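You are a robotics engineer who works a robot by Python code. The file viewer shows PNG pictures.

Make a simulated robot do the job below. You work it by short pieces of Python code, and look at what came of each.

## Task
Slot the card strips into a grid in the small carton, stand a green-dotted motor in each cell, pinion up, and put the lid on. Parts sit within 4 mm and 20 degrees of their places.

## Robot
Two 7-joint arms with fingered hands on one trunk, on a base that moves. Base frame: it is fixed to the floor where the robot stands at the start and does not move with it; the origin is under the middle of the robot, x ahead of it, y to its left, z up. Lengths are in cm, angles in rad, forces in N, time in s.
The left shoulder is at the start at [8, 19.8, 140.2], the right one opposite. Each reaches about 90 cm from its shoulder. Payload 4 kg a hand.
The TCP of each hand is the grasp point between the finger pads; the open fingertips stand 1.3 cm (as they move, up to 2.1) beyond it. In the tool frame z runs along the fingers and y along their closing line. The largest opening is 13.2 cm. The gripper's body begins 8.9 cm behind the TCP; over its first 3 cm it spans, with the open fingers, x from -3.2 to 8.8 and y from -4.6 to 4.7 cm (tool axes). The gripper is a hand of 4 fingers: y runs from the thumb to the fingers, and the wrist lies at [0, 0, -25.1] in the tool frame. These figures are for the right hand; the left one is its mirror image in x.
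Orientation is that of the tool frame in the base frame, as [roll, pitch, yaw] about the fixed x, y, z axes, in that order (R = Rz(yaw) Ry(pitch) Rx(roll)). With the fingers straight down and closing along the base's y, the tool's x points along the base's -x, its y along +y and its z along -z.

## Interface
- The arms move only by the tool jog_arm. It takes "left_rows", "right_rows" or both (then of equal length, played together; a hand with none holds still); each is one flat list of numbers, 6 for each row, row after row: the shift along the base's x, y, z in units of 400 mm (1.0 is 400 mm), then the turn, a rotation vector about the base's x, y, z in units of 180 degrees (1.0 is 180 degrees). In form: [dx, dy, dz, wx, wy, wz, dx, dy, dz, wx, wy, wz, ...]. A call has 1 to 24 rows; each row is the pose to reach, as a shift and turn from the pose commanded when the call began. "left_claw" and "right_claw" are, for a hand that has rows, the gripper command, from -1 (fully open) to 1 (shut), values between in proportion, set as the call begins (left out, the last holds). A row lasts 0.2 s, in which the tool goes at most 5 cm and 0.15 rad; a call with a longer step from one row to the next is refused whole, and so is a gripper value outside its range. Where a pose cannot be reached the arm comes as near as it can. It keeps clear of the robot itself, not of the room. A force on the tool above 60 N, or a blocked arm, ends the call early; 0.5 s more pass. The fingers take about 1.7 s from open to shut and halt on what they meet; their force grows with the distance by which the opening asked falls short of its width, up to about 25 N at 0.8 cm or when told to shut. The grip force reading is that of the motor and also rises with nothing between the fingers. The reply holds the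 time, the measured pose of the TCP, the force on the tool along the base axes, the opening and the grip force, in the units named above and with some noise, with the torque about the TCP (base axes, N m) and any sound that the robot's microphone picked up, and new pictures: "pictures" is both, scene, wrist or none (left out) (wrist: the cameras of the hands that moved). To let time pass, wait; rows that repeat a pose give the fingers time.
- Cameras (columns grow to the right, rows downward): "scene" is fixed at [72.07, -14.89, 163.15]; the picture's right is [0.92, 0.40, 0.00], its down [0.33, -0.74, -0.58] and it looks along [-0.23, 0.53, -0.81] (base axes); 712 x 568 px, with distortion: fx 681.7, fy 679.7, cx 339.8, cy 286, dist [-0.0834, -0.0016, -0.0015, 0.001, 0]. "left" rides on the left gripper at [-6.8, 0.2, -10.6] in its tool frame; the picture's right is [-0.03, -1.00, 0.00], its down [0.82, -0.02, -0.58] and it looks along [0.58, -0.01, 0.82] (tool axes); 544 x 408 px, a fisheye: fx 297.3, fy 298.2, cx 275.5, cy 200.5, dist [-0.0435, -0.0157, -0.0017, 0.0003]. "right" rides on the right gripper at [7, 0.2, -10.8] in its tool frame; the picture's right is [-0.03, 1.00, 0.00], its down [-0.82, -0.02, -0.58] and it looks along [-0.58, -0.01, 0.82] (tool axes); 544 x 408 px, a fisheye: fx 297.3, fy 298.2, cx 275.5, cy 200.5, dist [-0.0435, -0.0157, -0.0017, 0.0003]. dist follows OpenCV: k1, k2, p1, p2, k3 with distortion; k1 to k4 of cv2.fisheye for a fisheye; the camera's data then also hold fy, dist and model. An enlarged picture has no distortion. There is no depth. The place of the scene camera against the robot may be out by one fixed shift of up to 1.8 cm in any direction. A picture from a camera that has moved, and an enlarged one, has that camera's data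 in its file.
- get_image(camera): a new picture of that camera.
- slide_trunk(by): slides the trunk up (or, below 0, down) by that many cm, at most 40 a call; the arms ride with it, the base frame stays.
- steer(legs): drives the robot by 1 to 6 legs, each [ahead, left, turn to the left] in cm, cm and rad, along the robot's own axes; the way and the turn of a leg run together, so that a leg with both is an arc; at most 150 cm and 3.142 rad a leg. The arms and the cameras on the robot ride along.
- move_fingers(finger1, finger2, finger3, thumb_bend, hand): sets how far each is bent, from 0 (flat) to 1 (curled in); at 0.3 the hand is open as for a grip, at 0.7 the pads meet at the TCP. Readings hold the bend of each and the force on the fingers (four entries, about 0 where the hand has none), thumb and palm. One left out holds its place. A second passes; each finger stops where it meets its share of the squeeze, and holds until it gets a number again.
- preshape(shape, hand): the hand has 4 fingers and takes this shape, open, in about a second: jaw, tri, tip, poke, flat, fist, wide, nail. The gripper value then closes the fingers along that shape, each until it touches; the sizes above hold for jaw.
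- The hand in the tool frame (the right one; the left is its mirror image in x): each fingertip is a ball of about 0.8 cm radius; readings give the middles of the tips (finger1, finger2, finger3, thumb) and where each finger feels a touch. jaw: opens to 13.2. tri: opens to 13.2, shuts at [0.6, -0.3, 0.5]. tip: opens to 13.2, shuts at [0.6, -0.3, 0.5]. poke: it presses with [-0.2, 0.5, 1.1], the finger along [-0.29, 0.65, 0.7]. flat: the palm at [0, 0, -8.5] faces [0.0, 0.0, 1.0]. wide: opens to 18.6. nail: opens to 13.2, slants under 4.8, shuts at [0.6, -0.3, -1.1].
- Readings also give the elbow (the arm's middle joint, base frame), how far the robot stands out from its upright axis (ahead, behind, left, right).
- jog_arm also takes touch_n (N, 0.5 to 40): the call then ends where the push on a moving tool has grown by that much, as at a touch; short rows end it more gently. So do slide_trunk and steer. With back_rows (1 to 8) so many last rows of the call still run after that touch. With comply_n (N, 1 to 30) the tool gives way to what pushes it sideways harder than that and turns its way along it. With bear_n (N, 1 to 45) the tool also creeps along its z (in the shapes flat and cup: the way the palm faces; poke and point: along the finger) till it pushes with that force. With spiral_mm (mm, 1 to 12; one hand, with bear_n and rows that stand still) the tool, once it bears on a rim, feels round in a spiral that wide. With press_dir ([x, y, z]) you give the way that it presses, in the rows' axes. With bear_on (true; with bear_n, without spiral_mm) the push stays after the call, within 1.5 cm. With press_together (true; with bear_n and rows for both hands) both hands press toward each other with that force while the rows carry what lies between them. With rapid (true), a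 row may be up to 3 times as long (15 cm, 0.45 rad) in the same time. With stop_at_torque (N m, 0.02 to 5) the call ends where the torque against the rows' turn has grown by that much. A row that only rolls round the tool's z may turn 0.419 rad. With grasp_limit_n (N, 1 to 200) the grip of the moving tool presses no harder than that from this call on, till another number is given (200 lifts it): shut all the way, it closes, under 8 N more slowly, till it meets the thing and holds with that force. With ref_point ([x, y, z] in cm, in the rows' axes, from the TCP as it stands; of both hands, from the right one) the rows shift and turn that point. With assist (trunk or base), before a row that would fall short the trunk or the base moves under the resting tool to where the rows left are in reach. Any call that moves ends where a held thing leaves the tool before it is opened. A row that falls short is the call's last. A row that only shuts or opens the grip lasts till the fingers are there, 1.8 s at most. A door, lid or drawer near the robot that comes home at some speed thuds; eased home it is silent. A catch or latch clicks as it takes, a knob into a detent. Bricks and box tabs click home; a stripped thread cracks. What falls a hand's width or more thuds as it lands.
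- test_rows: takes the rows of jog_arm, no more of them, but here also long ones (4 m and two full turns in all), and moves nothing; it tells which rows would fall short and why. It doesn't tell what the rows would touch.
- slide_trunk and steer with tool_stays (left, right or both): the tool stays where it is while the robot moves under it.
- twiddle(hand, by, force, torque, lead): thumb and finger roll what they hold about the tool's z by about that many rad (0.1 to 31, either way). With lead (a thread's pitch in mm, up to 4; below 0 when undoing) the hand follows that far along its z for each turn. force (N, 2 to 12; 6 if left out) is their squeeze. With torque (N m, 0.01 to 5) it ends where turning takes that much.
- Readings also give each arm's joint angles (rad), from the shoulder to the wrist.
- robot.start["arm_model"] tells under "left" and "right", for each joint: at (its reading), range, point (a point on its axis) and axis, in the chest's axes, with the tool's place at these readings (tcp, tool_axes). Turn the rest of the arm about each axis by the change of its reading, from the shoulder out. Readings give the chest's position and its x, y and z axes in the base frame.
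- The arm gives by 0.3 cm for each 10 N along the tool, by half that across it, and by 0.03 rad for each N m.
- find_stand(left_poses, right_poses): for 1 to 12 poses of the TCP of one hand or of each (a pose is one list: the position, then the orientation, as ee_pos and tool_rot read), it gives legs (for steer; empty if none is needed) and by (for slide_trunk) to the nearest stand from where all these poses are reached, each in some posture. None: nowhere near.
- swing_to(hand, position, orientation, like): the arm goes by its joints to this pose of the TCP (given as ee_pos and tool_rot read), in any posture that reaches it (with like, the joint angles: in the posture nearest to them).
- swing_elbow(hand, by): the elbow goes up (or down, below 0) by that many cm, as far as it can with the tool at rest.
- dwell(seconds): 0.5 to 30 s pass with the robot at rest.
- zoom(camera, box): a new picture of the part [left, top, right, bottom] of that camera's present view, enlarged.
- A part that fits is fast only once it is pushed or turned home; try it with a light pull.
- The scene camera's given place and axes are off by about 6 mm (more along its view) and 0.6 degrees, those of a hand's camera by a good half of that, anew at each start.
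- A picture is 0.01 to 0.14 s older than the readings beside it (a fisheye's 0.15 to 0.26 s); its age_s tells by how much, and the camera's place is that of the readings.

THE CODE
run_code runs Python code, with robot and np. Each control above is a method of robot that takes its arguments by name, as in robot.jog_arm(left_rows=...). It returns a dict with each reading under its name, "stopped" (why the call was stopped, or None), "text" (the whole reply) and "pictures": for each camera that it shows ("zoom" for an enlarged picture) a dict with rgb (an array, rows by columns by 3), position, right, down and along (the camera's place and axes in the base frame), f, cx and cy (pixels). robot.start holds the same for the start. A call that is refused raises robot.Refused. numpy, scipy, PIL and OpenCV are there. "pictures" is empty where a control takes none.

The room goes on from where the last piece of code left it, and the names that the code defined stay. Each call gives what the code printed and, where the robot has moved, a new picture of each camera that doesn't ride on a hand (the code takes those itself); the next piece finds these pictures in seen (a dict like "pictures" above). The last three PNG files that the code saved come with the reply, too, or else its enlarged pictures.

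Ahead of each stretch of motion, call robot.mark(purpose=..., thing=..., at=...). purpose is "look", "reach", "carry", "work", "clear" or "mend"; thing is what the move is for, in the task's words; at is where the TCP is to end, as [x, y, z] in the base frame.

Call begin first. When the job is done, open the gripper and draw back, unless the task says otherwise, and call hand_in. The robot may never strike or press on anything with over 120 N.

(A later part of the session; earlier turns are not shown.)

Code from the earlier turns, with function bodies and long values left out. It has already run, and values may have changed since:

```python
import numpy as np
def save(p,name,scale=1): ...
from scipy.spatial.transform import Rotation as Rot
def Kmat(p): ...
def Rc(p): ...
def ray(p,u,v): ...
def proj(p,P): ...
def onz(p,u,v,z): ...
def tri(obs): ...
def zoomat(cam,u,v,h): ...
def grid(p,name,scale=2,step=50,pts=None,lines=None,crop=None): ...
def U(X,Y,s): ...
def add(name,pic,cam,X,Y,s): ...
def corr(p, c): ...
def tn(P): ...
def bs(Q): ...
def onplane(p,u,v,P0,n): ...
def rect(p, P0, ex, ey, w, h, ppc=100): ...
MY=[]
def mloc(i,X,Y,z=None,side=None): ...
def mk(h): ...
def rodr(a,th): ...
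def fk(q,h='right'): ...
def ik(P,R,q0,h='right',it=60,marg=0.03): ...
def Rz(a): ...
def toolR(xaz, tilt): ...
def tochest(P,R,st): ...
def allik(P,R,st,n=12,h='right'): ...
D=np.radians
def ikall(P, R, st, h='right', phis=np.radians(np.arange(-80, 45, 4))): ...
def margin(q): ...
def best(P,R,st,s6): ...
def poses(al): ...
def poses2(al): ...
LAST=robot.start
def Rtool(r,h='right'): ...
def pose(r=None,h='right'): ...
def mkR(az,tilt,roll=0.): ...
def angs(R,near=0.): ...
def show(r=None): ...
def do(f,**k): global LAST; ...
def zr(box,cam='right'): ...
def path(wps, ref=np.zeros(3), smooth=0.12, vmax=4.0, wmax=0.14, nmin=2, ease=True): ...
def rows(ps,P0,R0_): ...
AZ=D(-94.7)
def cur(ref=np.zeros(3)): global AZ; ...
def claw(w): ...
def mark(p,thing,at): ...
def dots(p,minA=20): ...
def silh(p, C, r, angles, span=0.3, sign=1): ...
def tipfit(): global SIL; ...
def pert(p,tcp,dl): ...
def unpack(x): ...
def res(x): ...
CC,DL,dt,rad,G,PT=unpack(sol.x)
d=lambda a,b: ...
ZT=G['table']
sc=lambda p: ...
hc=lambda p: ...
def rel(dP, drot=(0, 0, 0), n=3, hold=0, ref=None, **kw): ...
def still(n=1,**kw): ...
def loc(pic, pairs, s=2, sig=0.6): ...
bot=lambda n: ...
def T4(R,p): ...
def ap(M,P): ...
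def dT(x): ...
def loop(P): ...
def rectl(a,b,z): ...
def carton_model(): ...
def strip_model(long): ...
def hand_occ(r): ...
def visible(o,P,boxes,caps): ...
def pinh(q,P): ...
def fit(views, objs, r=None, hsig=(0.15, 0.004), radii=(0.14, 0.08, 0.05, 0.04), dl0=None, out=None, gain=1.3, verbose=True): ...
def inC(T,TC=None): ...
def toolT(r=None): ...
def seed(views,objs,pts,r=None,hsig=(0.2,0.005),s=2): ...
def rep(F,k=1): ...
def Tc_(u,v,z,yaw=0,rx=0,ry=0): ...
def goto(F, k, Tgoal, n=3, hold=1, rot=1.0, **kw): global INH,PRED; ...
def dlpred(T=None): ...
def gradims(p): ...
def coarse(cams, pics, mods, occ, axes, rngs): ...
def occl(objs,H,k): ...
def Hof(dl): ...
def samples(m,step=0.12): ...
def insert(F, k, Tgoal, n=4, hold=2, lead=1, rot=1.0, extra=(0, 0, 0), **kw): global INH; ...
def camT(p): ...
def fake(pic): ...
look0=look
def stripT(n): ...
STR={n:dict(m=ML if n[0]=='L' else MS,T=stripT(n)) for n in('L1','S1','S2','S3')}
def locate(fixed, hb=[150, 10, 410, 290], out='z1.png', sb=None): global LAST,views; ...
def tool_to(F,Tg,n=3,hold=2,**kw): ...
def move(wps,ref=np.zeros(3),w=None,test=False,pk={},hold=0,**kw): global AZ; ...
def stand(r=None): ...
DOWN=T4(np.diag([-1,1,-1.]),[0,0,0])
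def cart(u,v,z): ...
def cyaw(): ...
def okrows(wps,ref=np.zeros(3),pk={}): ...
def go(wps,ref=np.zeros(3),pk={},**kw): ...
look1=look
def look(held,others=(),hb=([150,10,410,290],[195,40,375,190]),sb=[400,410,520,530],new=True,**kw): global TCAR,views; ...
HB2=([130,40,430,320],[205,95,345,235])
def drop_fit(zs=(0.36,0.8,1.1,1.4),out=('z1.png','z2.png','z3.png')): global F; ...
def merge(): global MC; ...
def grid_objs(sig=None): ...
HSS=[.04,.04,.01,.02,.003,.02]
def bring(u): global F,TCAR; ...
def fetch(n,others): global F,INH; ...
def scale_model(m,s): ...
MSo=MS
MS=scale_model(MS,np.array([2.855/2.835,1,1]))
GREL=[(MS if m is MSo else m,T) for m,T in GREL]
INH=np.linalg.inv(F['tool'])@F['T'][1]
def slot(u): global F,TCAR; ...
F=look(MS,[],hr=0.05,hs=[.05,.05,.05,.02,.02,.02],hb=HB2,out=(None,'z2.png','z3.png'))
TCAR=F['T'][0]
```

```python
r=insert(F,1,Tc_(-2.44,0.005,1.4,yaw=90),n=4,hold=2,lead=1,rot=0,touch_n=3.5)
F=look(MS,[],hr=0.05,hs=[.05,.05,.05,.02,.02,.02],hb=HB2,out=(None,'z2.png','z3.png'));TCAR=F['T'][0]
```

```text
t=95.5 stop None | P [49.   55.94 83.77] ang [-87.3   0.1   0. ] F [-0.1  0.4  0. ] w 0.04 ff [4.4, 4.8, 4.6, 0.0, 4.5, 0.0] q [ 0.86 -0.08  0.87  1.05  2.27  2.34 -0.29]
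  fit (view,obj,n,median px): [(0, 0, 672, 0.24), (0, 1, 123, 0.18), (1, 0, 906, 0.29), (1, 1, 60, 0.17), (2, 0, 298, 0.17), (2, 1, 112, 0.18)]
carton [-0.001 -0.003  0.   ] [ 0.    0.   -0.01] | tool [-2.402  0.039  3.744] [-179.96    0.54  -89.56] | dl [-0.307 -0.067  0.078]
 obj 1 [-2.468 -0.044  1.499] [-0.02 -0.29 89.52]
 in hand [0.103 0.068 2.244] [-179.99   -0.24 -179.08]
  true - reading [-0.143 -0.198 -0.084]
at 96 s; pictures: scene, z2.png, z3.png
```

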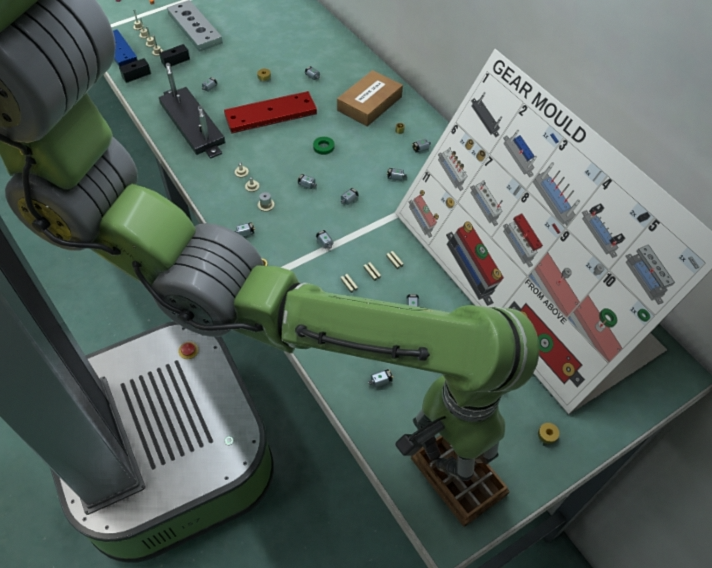

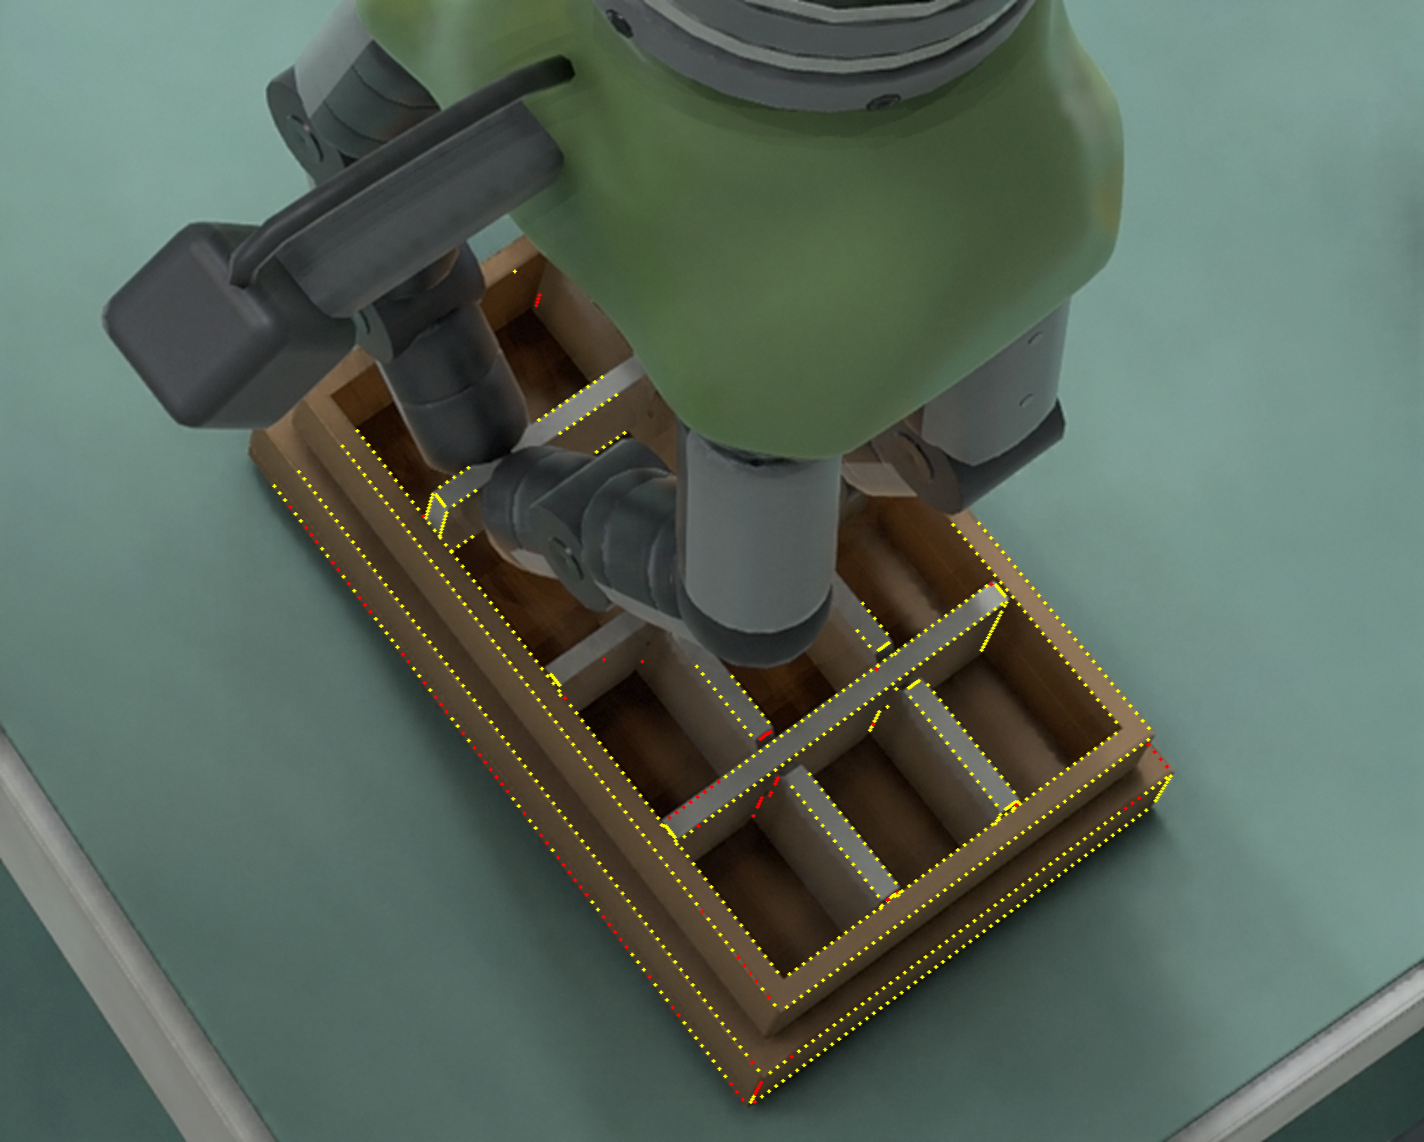

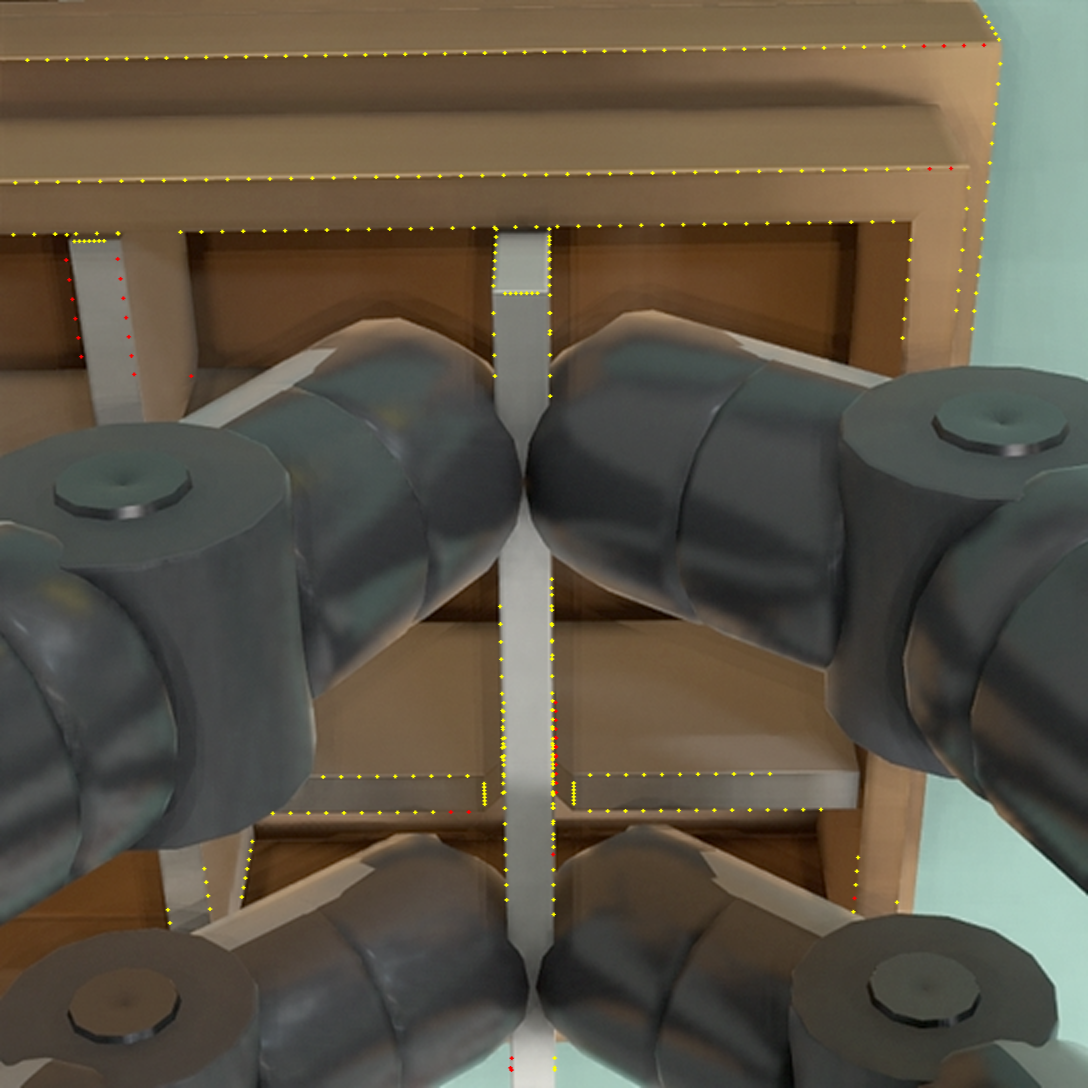

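```python
import inspect
print(pose(), LAST.get('opening'), LAST.get('ee_force'))
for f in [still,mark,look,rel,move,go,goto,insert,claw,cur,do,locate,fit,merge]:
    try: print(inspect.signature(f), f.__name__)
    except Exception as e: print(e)
print(LAST.keys())
print(LAST['text'])
```

```text
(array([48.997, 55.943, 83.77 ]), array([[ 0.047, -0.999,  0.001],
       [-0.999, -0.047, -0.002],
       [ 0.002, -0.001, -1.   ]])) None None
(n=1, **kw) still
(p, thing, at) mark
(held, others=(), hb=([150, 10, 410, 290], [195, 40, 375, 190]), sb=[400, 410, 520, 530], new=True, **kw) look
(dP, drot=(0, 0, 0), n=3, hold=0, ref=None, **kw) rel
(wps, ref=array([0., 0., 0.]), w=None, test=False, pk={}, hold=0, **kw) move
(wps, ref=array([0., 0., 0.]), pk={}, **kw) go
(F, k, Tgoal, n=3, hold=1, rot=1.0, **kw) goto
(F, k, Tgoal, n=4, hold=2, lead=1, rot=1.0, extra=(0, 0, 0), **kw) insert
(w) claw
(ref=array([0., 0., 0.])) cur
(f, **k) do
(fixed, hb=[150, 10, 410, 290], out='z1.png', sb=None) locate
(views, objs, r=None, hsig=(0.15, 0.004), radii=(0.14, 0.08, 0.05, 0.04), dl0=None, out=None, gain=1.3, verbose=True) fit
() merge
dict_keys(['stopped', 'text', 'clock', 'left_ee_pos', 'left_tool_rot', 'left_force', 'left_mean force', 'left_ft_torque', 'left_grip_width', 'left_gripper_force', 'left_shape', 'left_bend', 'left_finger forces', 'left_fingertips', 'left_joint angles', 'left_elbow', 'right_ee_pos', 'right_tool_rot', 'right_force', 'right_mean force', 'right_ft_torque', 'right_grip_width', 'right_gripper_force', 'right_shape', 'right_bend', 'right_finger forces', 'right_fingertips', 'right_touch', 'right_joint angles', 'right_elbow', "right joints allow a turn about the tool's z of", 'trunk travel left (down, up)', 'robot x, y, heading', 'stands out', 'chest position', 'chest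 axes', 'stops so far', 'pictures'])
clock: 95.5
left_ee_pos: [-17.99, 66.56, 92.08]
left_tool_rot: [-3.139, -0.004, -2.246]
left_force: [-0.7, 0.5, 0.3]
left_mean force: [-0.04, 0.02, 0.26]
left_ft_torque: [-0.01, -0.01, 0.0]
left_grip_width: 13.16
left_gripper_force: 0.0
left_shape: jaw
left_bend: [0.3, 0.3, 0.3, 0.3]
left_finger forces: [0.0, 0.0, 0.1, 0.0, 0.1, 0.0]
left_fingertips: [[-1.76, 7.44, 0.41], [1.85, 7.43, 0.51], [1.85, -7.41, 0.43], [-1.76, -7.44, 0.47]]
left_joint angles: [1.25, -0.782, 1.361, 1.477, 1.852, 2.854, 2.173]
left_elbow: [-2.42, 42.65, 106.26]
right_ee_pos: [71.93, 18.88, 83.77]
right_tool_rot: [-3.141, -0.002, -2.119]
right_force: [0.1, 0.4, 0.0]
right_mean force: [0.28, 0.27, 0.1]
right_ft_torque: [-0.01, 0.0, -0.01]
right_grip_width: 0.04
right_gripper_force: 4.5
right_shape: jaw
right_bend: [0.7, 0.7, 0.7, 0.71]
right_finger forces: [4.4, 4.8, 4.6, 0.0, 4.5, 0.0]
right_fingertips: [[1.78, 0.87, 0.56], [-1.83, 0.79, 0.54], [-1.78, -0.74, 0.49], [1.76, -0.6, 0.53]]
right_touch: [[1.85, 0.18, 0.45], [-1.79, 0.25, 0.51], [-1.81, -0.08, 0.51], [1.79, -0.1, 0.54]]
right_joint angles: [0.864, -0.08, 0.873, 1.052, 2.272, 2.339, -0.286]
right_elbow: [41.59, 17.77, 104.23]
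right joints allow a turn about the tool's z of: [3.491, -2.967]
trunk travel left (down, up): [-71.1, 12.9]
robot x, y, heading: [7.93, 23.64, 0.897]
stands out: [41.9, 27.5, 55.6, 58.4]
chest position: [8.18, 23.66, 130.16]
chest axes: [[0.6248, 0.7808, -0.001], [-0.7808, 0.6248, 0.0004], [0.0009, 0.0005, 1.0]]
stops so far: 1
at 96 s; pictures: none, as the robot has not moved
```

```python
mark('clear','card strip',pose()[0])
still(2,right_claw=claw(0.75),pictures='none')
print(LAST['right_grip_width'],LAST['right_force'])
GREL.append((MS,Tc_(-2.44,0.03,0.36,yaw=90)));merge()
F=look(None,[],hb=HB2,out='z1.png')
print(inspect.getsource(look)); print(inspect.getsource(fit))
```

```text
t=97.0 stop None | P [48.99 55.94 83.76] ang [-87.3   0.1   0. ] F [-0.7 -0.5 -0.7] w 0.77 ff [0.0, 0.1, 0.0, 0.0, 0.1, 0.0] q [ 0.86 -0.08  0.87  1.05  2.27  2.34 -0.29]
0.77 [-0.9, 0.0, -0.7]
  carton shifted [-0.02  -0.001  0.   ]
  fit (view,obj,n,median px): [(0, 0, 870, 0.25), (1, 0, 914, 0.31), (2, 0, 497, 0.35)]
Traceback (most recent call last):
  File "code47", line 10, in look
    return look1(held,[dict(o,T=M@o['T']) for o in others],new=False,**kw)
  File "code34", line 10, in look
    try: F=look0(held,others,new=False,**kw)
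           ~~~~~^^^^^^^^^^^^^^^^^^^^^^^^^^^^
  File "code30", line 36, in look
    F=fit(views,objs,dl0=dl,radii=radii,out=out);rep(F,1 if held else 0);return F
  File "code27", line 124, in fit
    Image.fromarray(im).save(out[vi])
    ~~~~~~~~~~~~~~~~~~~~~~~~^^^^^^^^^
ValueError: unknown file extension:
at 97 s; pictures: scene, 265_zoom.png, 266_zoom.png, 267_zoom.png
```

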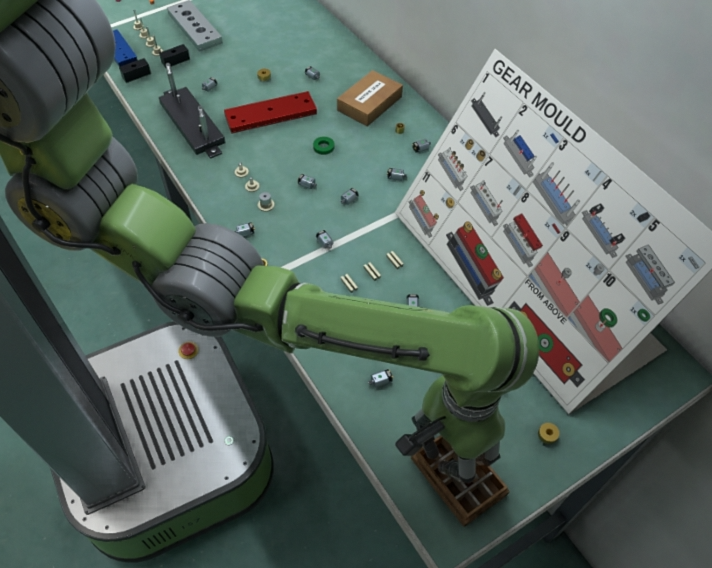

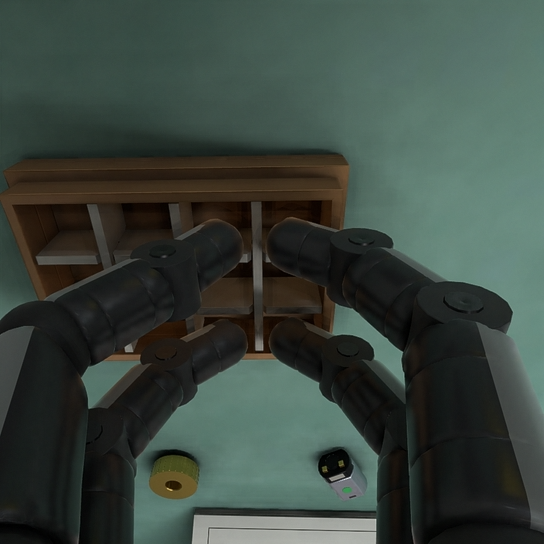

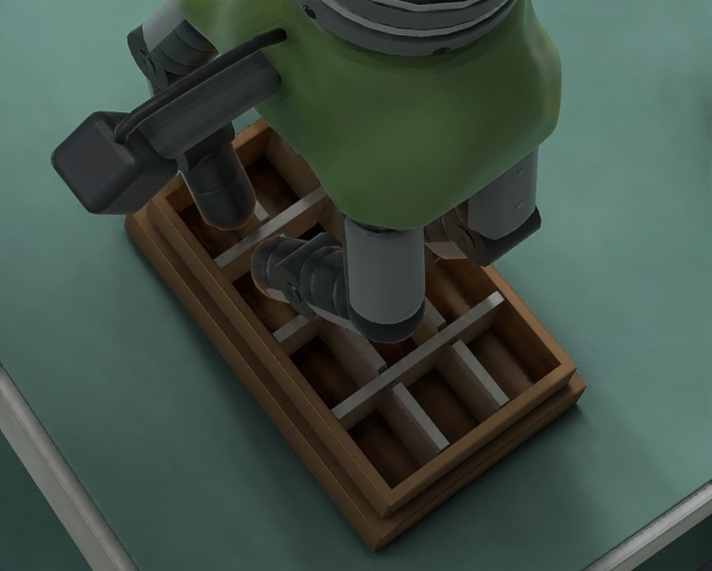

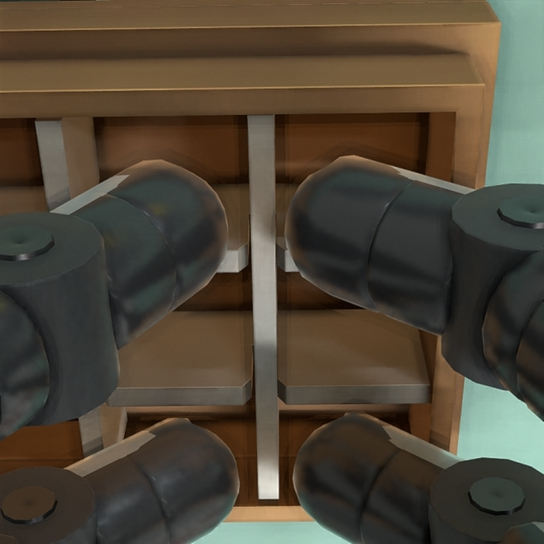

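```python
import linecache
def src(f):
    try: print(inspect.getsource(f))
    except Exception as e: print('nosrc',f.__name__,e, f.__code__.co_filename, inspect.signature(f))
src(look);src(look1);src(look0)
F=look(None,[],hb=HB2)
```

```text
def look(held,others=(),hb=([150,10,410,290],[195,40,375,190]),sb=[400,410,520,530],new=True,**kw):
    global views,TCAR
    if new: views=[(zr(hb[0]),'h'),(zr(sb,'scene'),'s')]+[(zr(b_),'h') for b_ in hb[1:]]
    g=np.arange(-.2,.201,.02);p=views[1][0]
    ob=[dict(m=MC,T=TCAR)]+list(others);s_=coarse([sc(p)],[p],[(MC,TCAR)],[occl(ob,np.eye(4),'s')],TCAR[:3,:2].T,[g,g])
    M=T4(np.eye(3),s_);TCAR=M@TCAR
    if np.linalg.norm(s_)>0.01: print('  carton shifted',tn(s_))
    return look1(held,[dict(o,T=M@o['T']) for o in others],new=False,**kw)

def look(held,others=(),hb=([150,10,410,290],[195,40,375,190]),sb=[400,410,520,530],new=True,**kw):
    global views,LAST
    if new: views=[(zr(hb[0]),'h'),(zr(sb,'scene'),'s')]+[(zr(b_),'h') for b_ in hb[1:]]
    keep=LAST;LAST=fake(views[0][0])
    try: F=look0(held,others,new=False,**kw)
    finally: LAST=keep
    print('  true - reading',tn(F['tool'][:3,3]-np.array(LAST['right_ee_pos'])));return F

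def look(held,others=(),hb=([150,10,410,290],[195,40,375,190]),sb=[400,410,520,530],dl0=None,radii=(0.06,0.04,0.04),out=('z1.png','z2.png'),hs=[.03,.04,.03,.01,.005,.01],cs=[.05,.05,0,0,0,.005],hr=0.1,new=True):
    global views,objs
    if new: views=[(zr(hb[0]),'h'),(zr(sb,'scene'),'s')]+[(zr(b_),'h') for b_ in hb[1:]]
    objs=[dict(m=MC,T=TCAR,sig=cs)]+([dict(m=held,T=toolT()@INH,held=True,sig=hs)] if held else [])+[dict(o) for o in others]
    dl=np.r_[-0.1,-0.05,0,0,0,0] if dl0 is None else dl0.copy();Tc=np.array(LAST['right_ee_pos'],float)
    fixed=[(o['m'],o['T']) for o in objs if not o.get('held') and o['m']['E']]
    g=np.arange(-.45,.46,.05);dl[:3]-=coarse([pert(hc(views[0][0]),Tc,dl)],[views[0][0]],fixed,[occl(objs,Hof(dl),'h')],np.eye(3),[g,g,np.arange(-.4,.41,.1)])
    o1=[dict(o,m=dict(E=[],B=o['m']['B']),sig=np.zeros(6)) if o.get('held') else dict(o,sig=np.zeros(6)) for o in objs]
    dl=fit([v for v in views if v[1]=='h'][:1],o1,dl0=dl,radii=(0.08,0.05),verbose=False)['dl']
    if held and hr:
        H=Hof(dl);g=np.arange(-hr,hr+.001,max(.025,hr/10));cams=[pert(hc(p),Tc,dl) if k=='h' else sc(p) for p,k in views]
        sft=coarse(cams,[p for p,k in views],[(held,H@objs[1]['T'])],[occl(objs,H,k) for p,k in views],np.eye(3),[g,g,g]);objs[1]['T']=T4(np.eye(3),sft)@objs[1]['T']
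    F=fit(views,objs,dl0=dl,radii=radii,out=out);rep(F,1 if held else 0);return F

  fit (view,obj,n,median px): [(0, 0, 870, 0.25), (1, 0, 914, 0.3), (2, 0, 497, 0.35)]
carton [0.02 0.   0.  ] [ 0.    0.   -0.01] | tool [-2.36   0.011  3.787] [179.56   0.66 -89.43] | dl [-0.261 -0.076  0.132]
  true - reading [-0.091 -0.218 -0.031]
at 97 s; pictures: z1.png, z2.png
```

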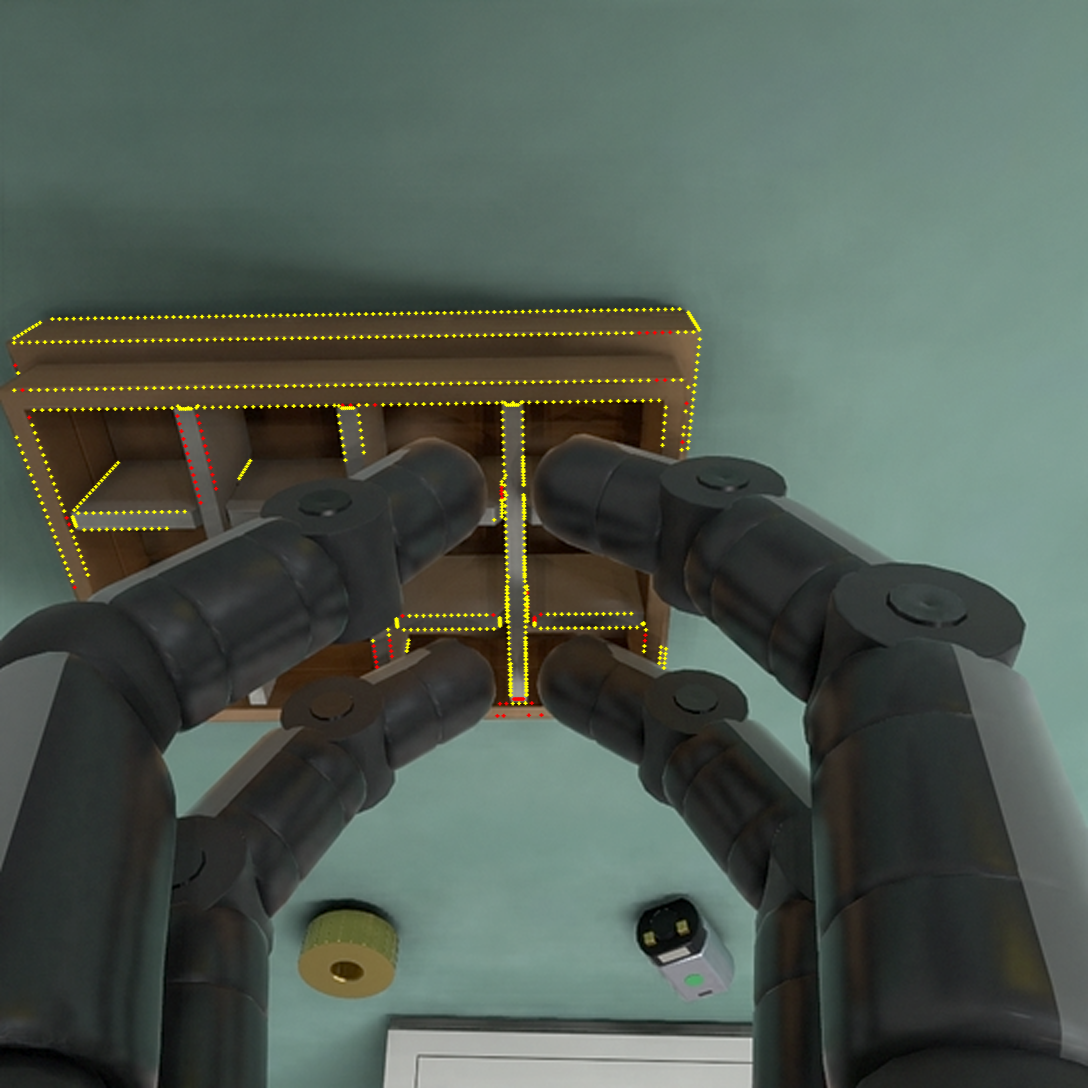

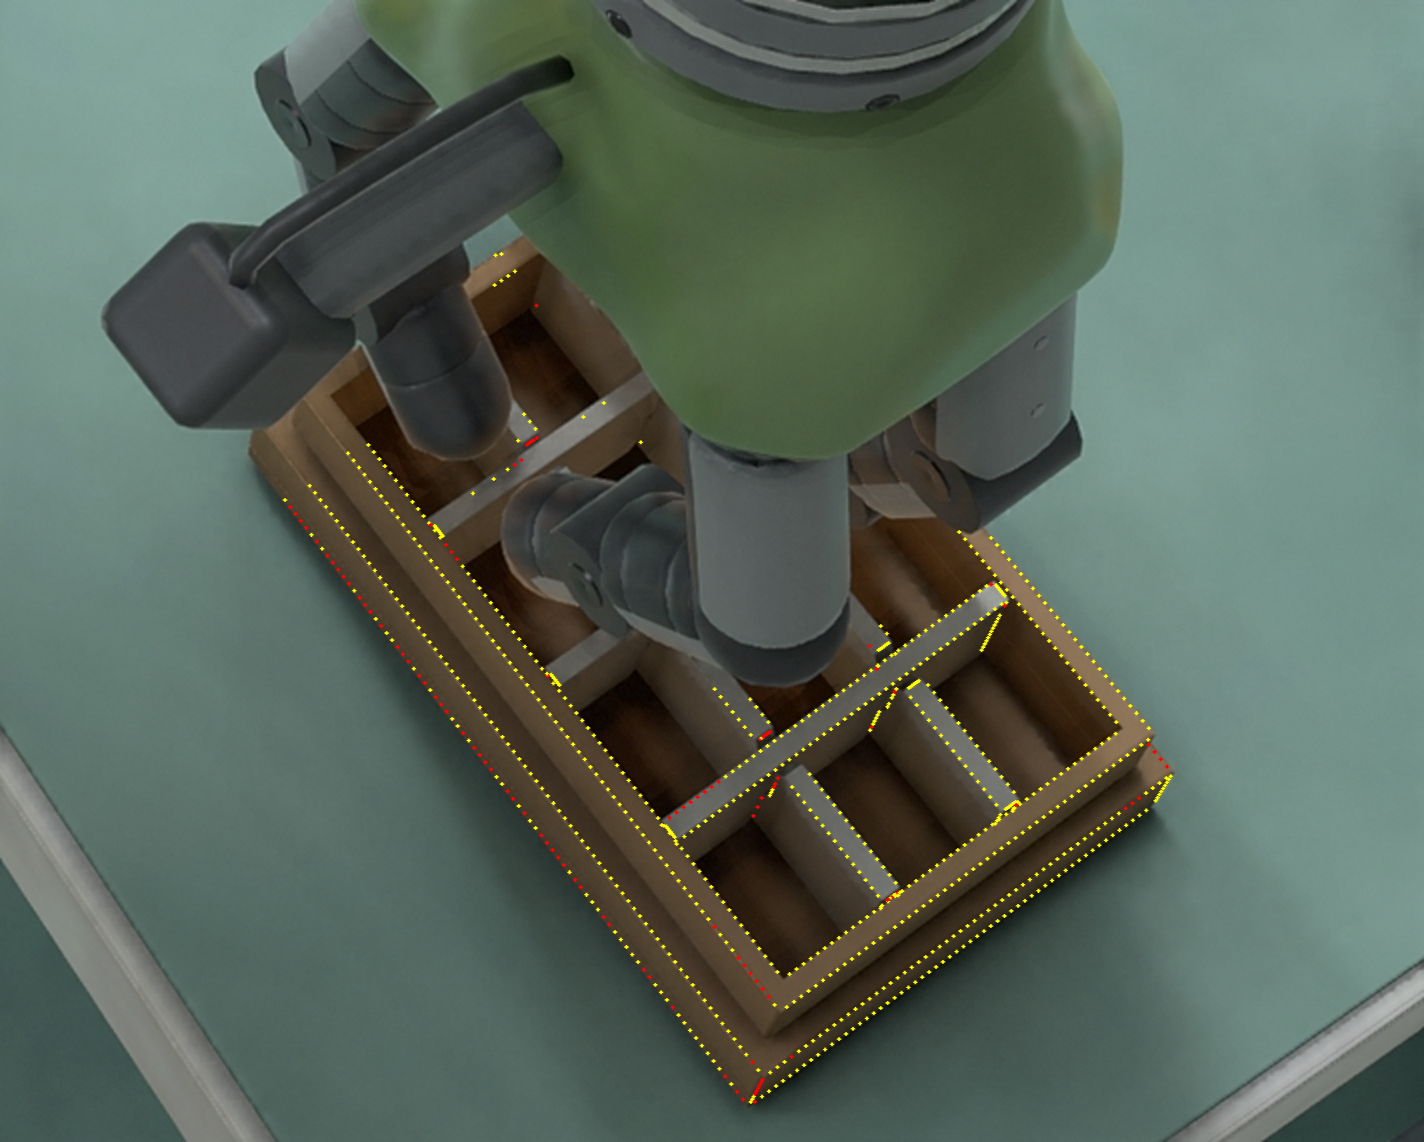

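```python
TCAR=F['T'][0]
st=stand();print(st)
np.set_printoptions(linewidth=200,suppress=True,precision=2)
GP=np.array([-1.8,0,0.5])
def tp(Pg,R,g=GP): return np.array(Pg)-R@g
for (u,v) in [(-3.63,2.06),(3.63,2.06),(-3.63,-2.03),(3.63,-2.03)]:
  for al in (0,8):
    R=toolR(cyaw()+np.pi/2,D(al-90));P=tp(cart(u,v,4.5),R)
    for s6 in (1,-1):
        c=[q for q in ikall(P,R,st) if np.sign(q[5])==s6]
        print(u,v,al,s6,len(c),best(P,R,st,s6),(c[0],c[-1]) if c else '')
for i in range(12):
    Pm=tn(PT['m%d'%i]);a=MY[i] if abs(MY[i])<3.2 else D(MY[i])
    R=toolR(a,0);P=tp([Pm[0]+0.6*np.cos(a),Pm[1]+0.6*np.sin(a),ZT+0.87],R)
    print(i,np.degrees(a).round(),best(P,R,st,-1),best(P,R,st,1))
print(MY)
p=zr([310,300,360,350]);grid(p,'z1.png',2)
```

```text
(np.float64(-6.482744987595499), np.float64(24.18019887068354), np.float64(1.4918082090796676), np.float64(130.16))
-3.63 2.06 0 1 5 [ 1.44 -0.25  0.84  0.56 -2.17  1.89  2.12] (array([ 1.44, -0.26,  1.11,  0.17, -2.17,  1.89,  1.98]), array([ 1.44, -0.09,  0.35,  1.03, -2.17,  1.89,  2.26]))
-3.63 2.06 0 -1 5 [ 1.44 -0.25  0.84  0.56  2.18 -1.89  0.19] (array([ 1.44, -0.26,  1.11,  0.17,  2.19, -1.89,  0.05]), array([ 1.44, -0.09,  0.35,  1.03,  2.18, -1.89,  0.33]))
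-3.63 2.06 8 1 6 [ 1.43 -0.37  1.05  0.55 -2.26  1.81  2.23] (array([ 1.43, -0.38,  1.3 ,  0.16, -2.24,  1.79,  2.1 ]), array([ 1.43, -0.11,  0.29,  1.25, -2.29,  1.85,  2.42]))
-3.63 2.06 8 -1 6 [ 1.43 -0.37  1.05  0.55  2.01 -1.81  0.22] (array([ 1.43, -0.38,  1.3 ,  0.16,  2.02, -1.79,  0.07]), array([ 1.43, -0.11,  0.29,  1.25,  2.02, -1.85,  0.45]))
3.63 2.06 0 1 4 [ 1.45  0.17  0.45  0.54 -2.17  1.9   2.11] (array([ 1.45,  0.16,  0.71,  0.14, -2.17,  1.9 ,  1.97]), array([ 1.45,  0.25,  0.17,  0.8 , -2.18,  1.9 ,  2.18]))
3.63 2.06 0 -1 4 [ 1.45  0.17  0.45  0.54  2.18 -1.9   0.19] (array([ 1.45,  0.16,  0.71,  0.14,  2.19, -1.9 ,  0.05]), array([ 1.45,  0.25,  0.17,  0.8 ,  2.18, -1.9 ,  0.26]))
3.63 2.06 8 1 5 [ 1.43  0.06  0.55  0.68 -2.27  1.83  2.29] (array([ 1.43,  0.03,  0.97,  0.08, -2.24,  1.79,  2.1 ]), array([ 1.43,  0.16,  0.26,  0.95, -2.28,  1.84,  2.36]))
3.63 2.06 8 -1 5 [ 1.43  0.06  0.55  0.68  2.02 -1.83  0.3 ] (array([ 1.43,  0.03,  0.97,  0.08,  2.02, -1.79,  0.08]), array([ 1.43,  0.16,  0.26,  0.95,  2.02, -1.84,  0.38]))
-3.63 -2.03 0 1 5 [ 1.56 -0.26  0.99  0.36 -2.31  2.04  1.96] (array([ 1.56, -0.25,  1.1 ,  0.17, -2.31,  2.04,  1.9 ]), array([ 1.56, -0.08,  0.34,  1.03, -2.29,  2.06,  2.17]))
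-3.63 -2.03 0 -1 5 [ 1.56 -0.26  0.99  0.36  2.21 -2.04  0.19] (array([ 1.56, -0.25,  1.1 ,  0.17,  2.2 , -2.04,  0.12]), array([ 1.56, -0.08,  0.34,  1.03,  2.23, -2.06,  0.41]))
-3.63 -2.03 8 1 6 [ 1.55 -0.37  1.04  0.55 -2.37  1.96  2.14] (array([ 1.55, -0.37,  1.3 ,  0.16, -2.36,  1.93,  2.02]), array([ 1.55, -0.1 ,  0.29,  1.25, -2.39,  2.01,  2.32]))
-3.63 -2.03 8 -1 6 [ 1.55 -0.37  1.04  0.55  2.05 -1.96  0.28] (array([ 1.55, -0.37,  1.3 ,  0.16,  2.03, -1.93,  0.13]), array([ 1.55, -0.1 ,  0.29,  1.25,  2.09, -2.01,  0.52]))
3.63 -2.03 0 1 4 [ 1.54  0.18  0.43  0.54 -2.28  2.03  2.05] (array([ 1.54,  0.17,  0.69,  0.15, -2.29,  2.02,  1.91]), array([ 1.54,  0.27,  0.15,  0.8 , -2.28,  2.03,  2.11]))
3.63 -2.03 0 -1 4 [ 1.54  0.18  0.43  0.54  2.21 -2.03  0.25] (array([ 1.54,  0.17,  0.69,  0.15,  2.2 , -2.02,  0.11]), array([ 1.54,  0.27,  0.15,  0.8 ,  2.22, -2.03,  0.33]))
3.63 -2.03 8 1 5 [ 1.53  0.02  0.74  0.47 -2.36  1.94  2.15] (array([ 1.53,  0.04,  0.96,  0.08, -2.34,  1.91,  2.03]), array([ 1.53,  0.17,  0.25,  0.95, -2.37,  1.97,  2.28]))
3.63 -2.03 8 -1 5 [ 1.53  0.02  0.74  0.47  2.05 -1.94  0.28] (array([ 1.53,  0.04,  0.96,  0.08,  2.03, -1.91,  0.12]), array([ 1.53,  0.17,  0.25,  0.95,  2.07, -1.97,  0.43]))
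0 -70.0 [-1.1   0.65  0.3   0.62  0.62 -1.91 -0.28] [-1.1   0.65  0.3   0.62  2.53  1.91  1.63]
1 12.0 None None
2 82.0 None None
3 47.0 None [-0.24  0.5   0.1   1.18  2.35  2.23 -1.45]
4 30.0 [-0.46 -0.21  0.77  1.28  0.87 -2.35 -2.42] [-0.46 -0.21  0.77  1.28  2.27  2.35 -1.02]
5 -76.0 [-0.33 -0.38  1.05  1.11  0.79 -2.23 -0.77] [-0.33 -0.27  0.81  1.3   2.27  2.35  0.71]
6 -103.0 [-0.7  -0.61  0.54  1.98  0.97 -2.48  0.25] [-0.7  -0.61  0.54  1.98  2.17  2.48  1.46]
7 -1.0 [-0.13 -0.56  0.92  1.49  0.87 -2.35 -2.19] [-0.13 -0.56  0.92  1.49  2.27  2.35 -0.8 ]
8 -34.0 [ 0.34 -0.4   1.06  1.12  0.79 -2.23 -2.17] [ 0.34 -0.29  0.83  1.31  2.27  2.35 -0.69]
9 -134.0 [ 0.37 -0.62  0.92  1.55  0.87 -2.35 -0.38] [ 0.37 -0.62  0.92  1.55  2.27  2.35  1.02]
10 -100.0 [ 0.66 -0.58  0.92  1.52  0.87 -2.35 -1.27] [ 0.66 -0.58  0.92  1.52  2.27  2.35  0.12]
11 122.0 [ 0.53  0.22  0.65  0.84  0.73 -2.12  1.13] [0.53 0.34 0.34 1.1  2.35 2.23 2.75]
[np.float64(-1.2252199294111183), np.float64(0.21214009192779085), np.float64(1.4337673959207353), np.float64(0.8236460591539004), np.float64(0.5316106438915578), np.float64(-1.3283240927945035), np.float64(-1.8022120159095016), np.float64(-0.022487419617422438), np.float64(-0.6005960830710724), np.float64(-2.3401527827190827), np.float64(-1.739129785114132), np.float64(2.1248761591577168)]
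at 97 s; pictures: z1.png
```

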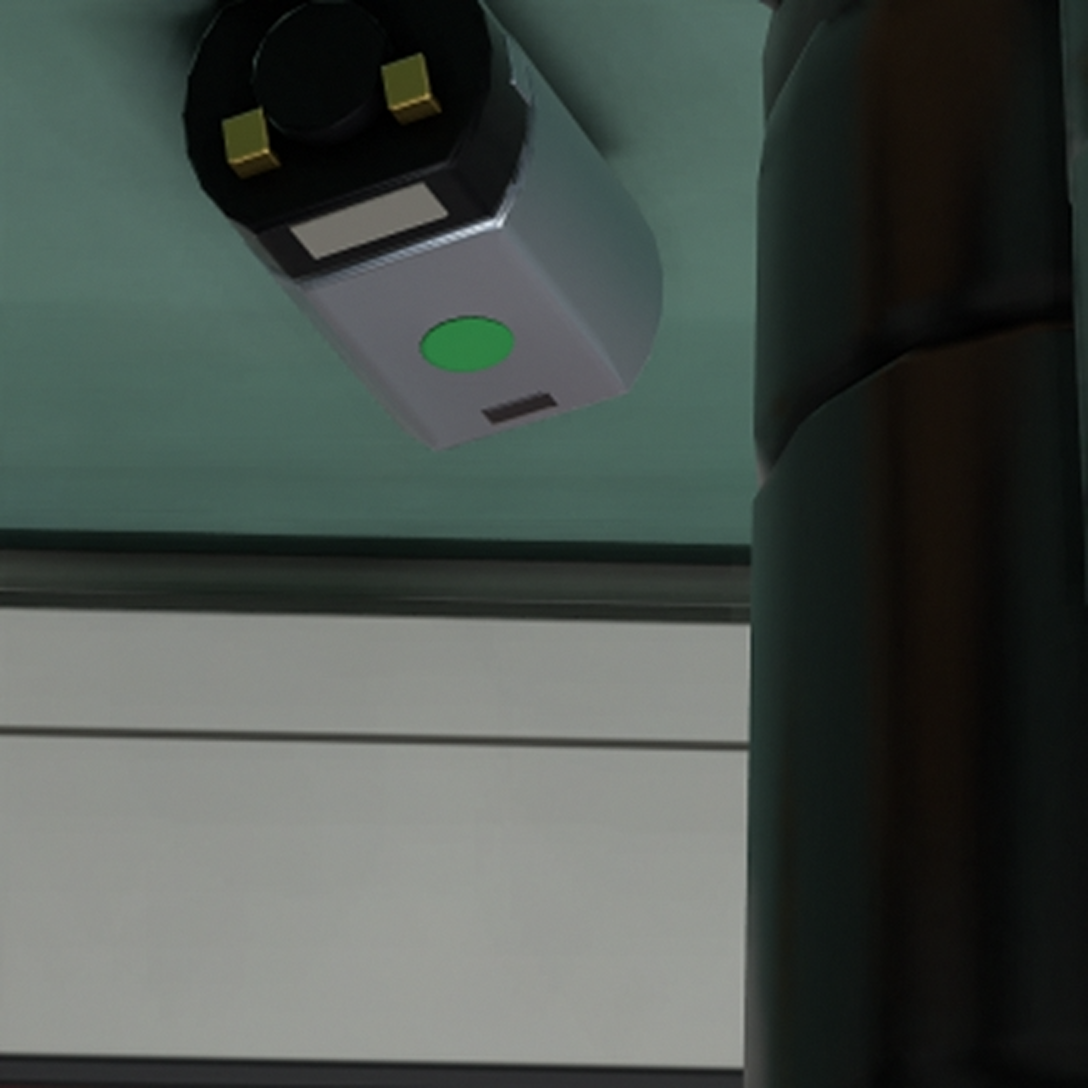

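```python
np.set_printoptions(linewidth=200,suppress=True,precision=3)
def mkR(az,tilt,roll=0.): return toolR(az,0.)@Rot.from_euler('XY',[roll,-tilt]).as_matrix()
def angs(R,near=0.):
    y=R[:,1];r=-np.arcsin(y[2]);az=np.arctan2(y[0],-y[1]);az=near+(az-near+np.pi)%(2*np.pi)-np.pi
    M=mkR(az,0.,r).T@R;return np.array([az,np.arctan2(M[2,0],M[0,0]),r])
assert np.allclose(mkR(1.,-1.5),toolR(1.,-1.5)) and np.allclose(angs(mkR(1.,-1.6,.1)),[1,-1.6,.1])
print(np.degrees(AZ),cur())
GB=0.68   # grip point ahead of the dot
def mgrip(i):
    Pm=tn(PT['m%d'%i]);a=MY[i];return np.array([Pm[0]+GB*np.cos(a),Pm[1]+GB*np.sin(a),ZT+0.87]),a
g,a=mgrip(10);c=cur(GP);print(g,np.degrees(a),c)
hov=g+[0.1,0.2,0.1]+np.array([0,0,2.0])
mark('reach','green-dotted motor',tp(g,toolR(a,0)))
go([[c[0],c[1],c[2]+2.2,c[3],0],[hov[0]+3,hov[1]+.3,hov[2]+2.6,a,0],[*hov,a,0]],ref=GP,w=3.0,hold=3,pk=dict(vmax=3.5))
print(LAST['right_fingertips'],LAST['right_bend'])
ph=zr([215,110,335,230]);ps_=zr([340,340,430,420],'scene');grid(ph,'z1.png',2);grid(ps_,'z2.png',2)
```

```text
-87.38705256773454 [48.989 55.938 83.76  -1.524 -0.002  0.001]
[34.543 54.189 80.812] -99.64479671253355 [48.905 57.735 83.256 -1.524 -0.002  0.001]
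t=99.9 stop None | P [34.42 52.89 83.51] ang [-99.6   0.2  -0.1] F [ 0.6  0.5 -0.6] w 2.86 ff [0.0, 0.0, 0.0, 0.0, 0.0, 0.1] q [ 0.67 -0.57  0.95  1.53  2.18  2.47  0.03]
[[1.81, 2.27, 0.55], [-1.75, 2.31, 0.55], [-1.73, -2.32, 0.51], [1.84, -2.3, 0.58]] [0.61, 0.61, 0.61, 0.62]
at 100 s; pictures: scene, z1.png, z2.png
```

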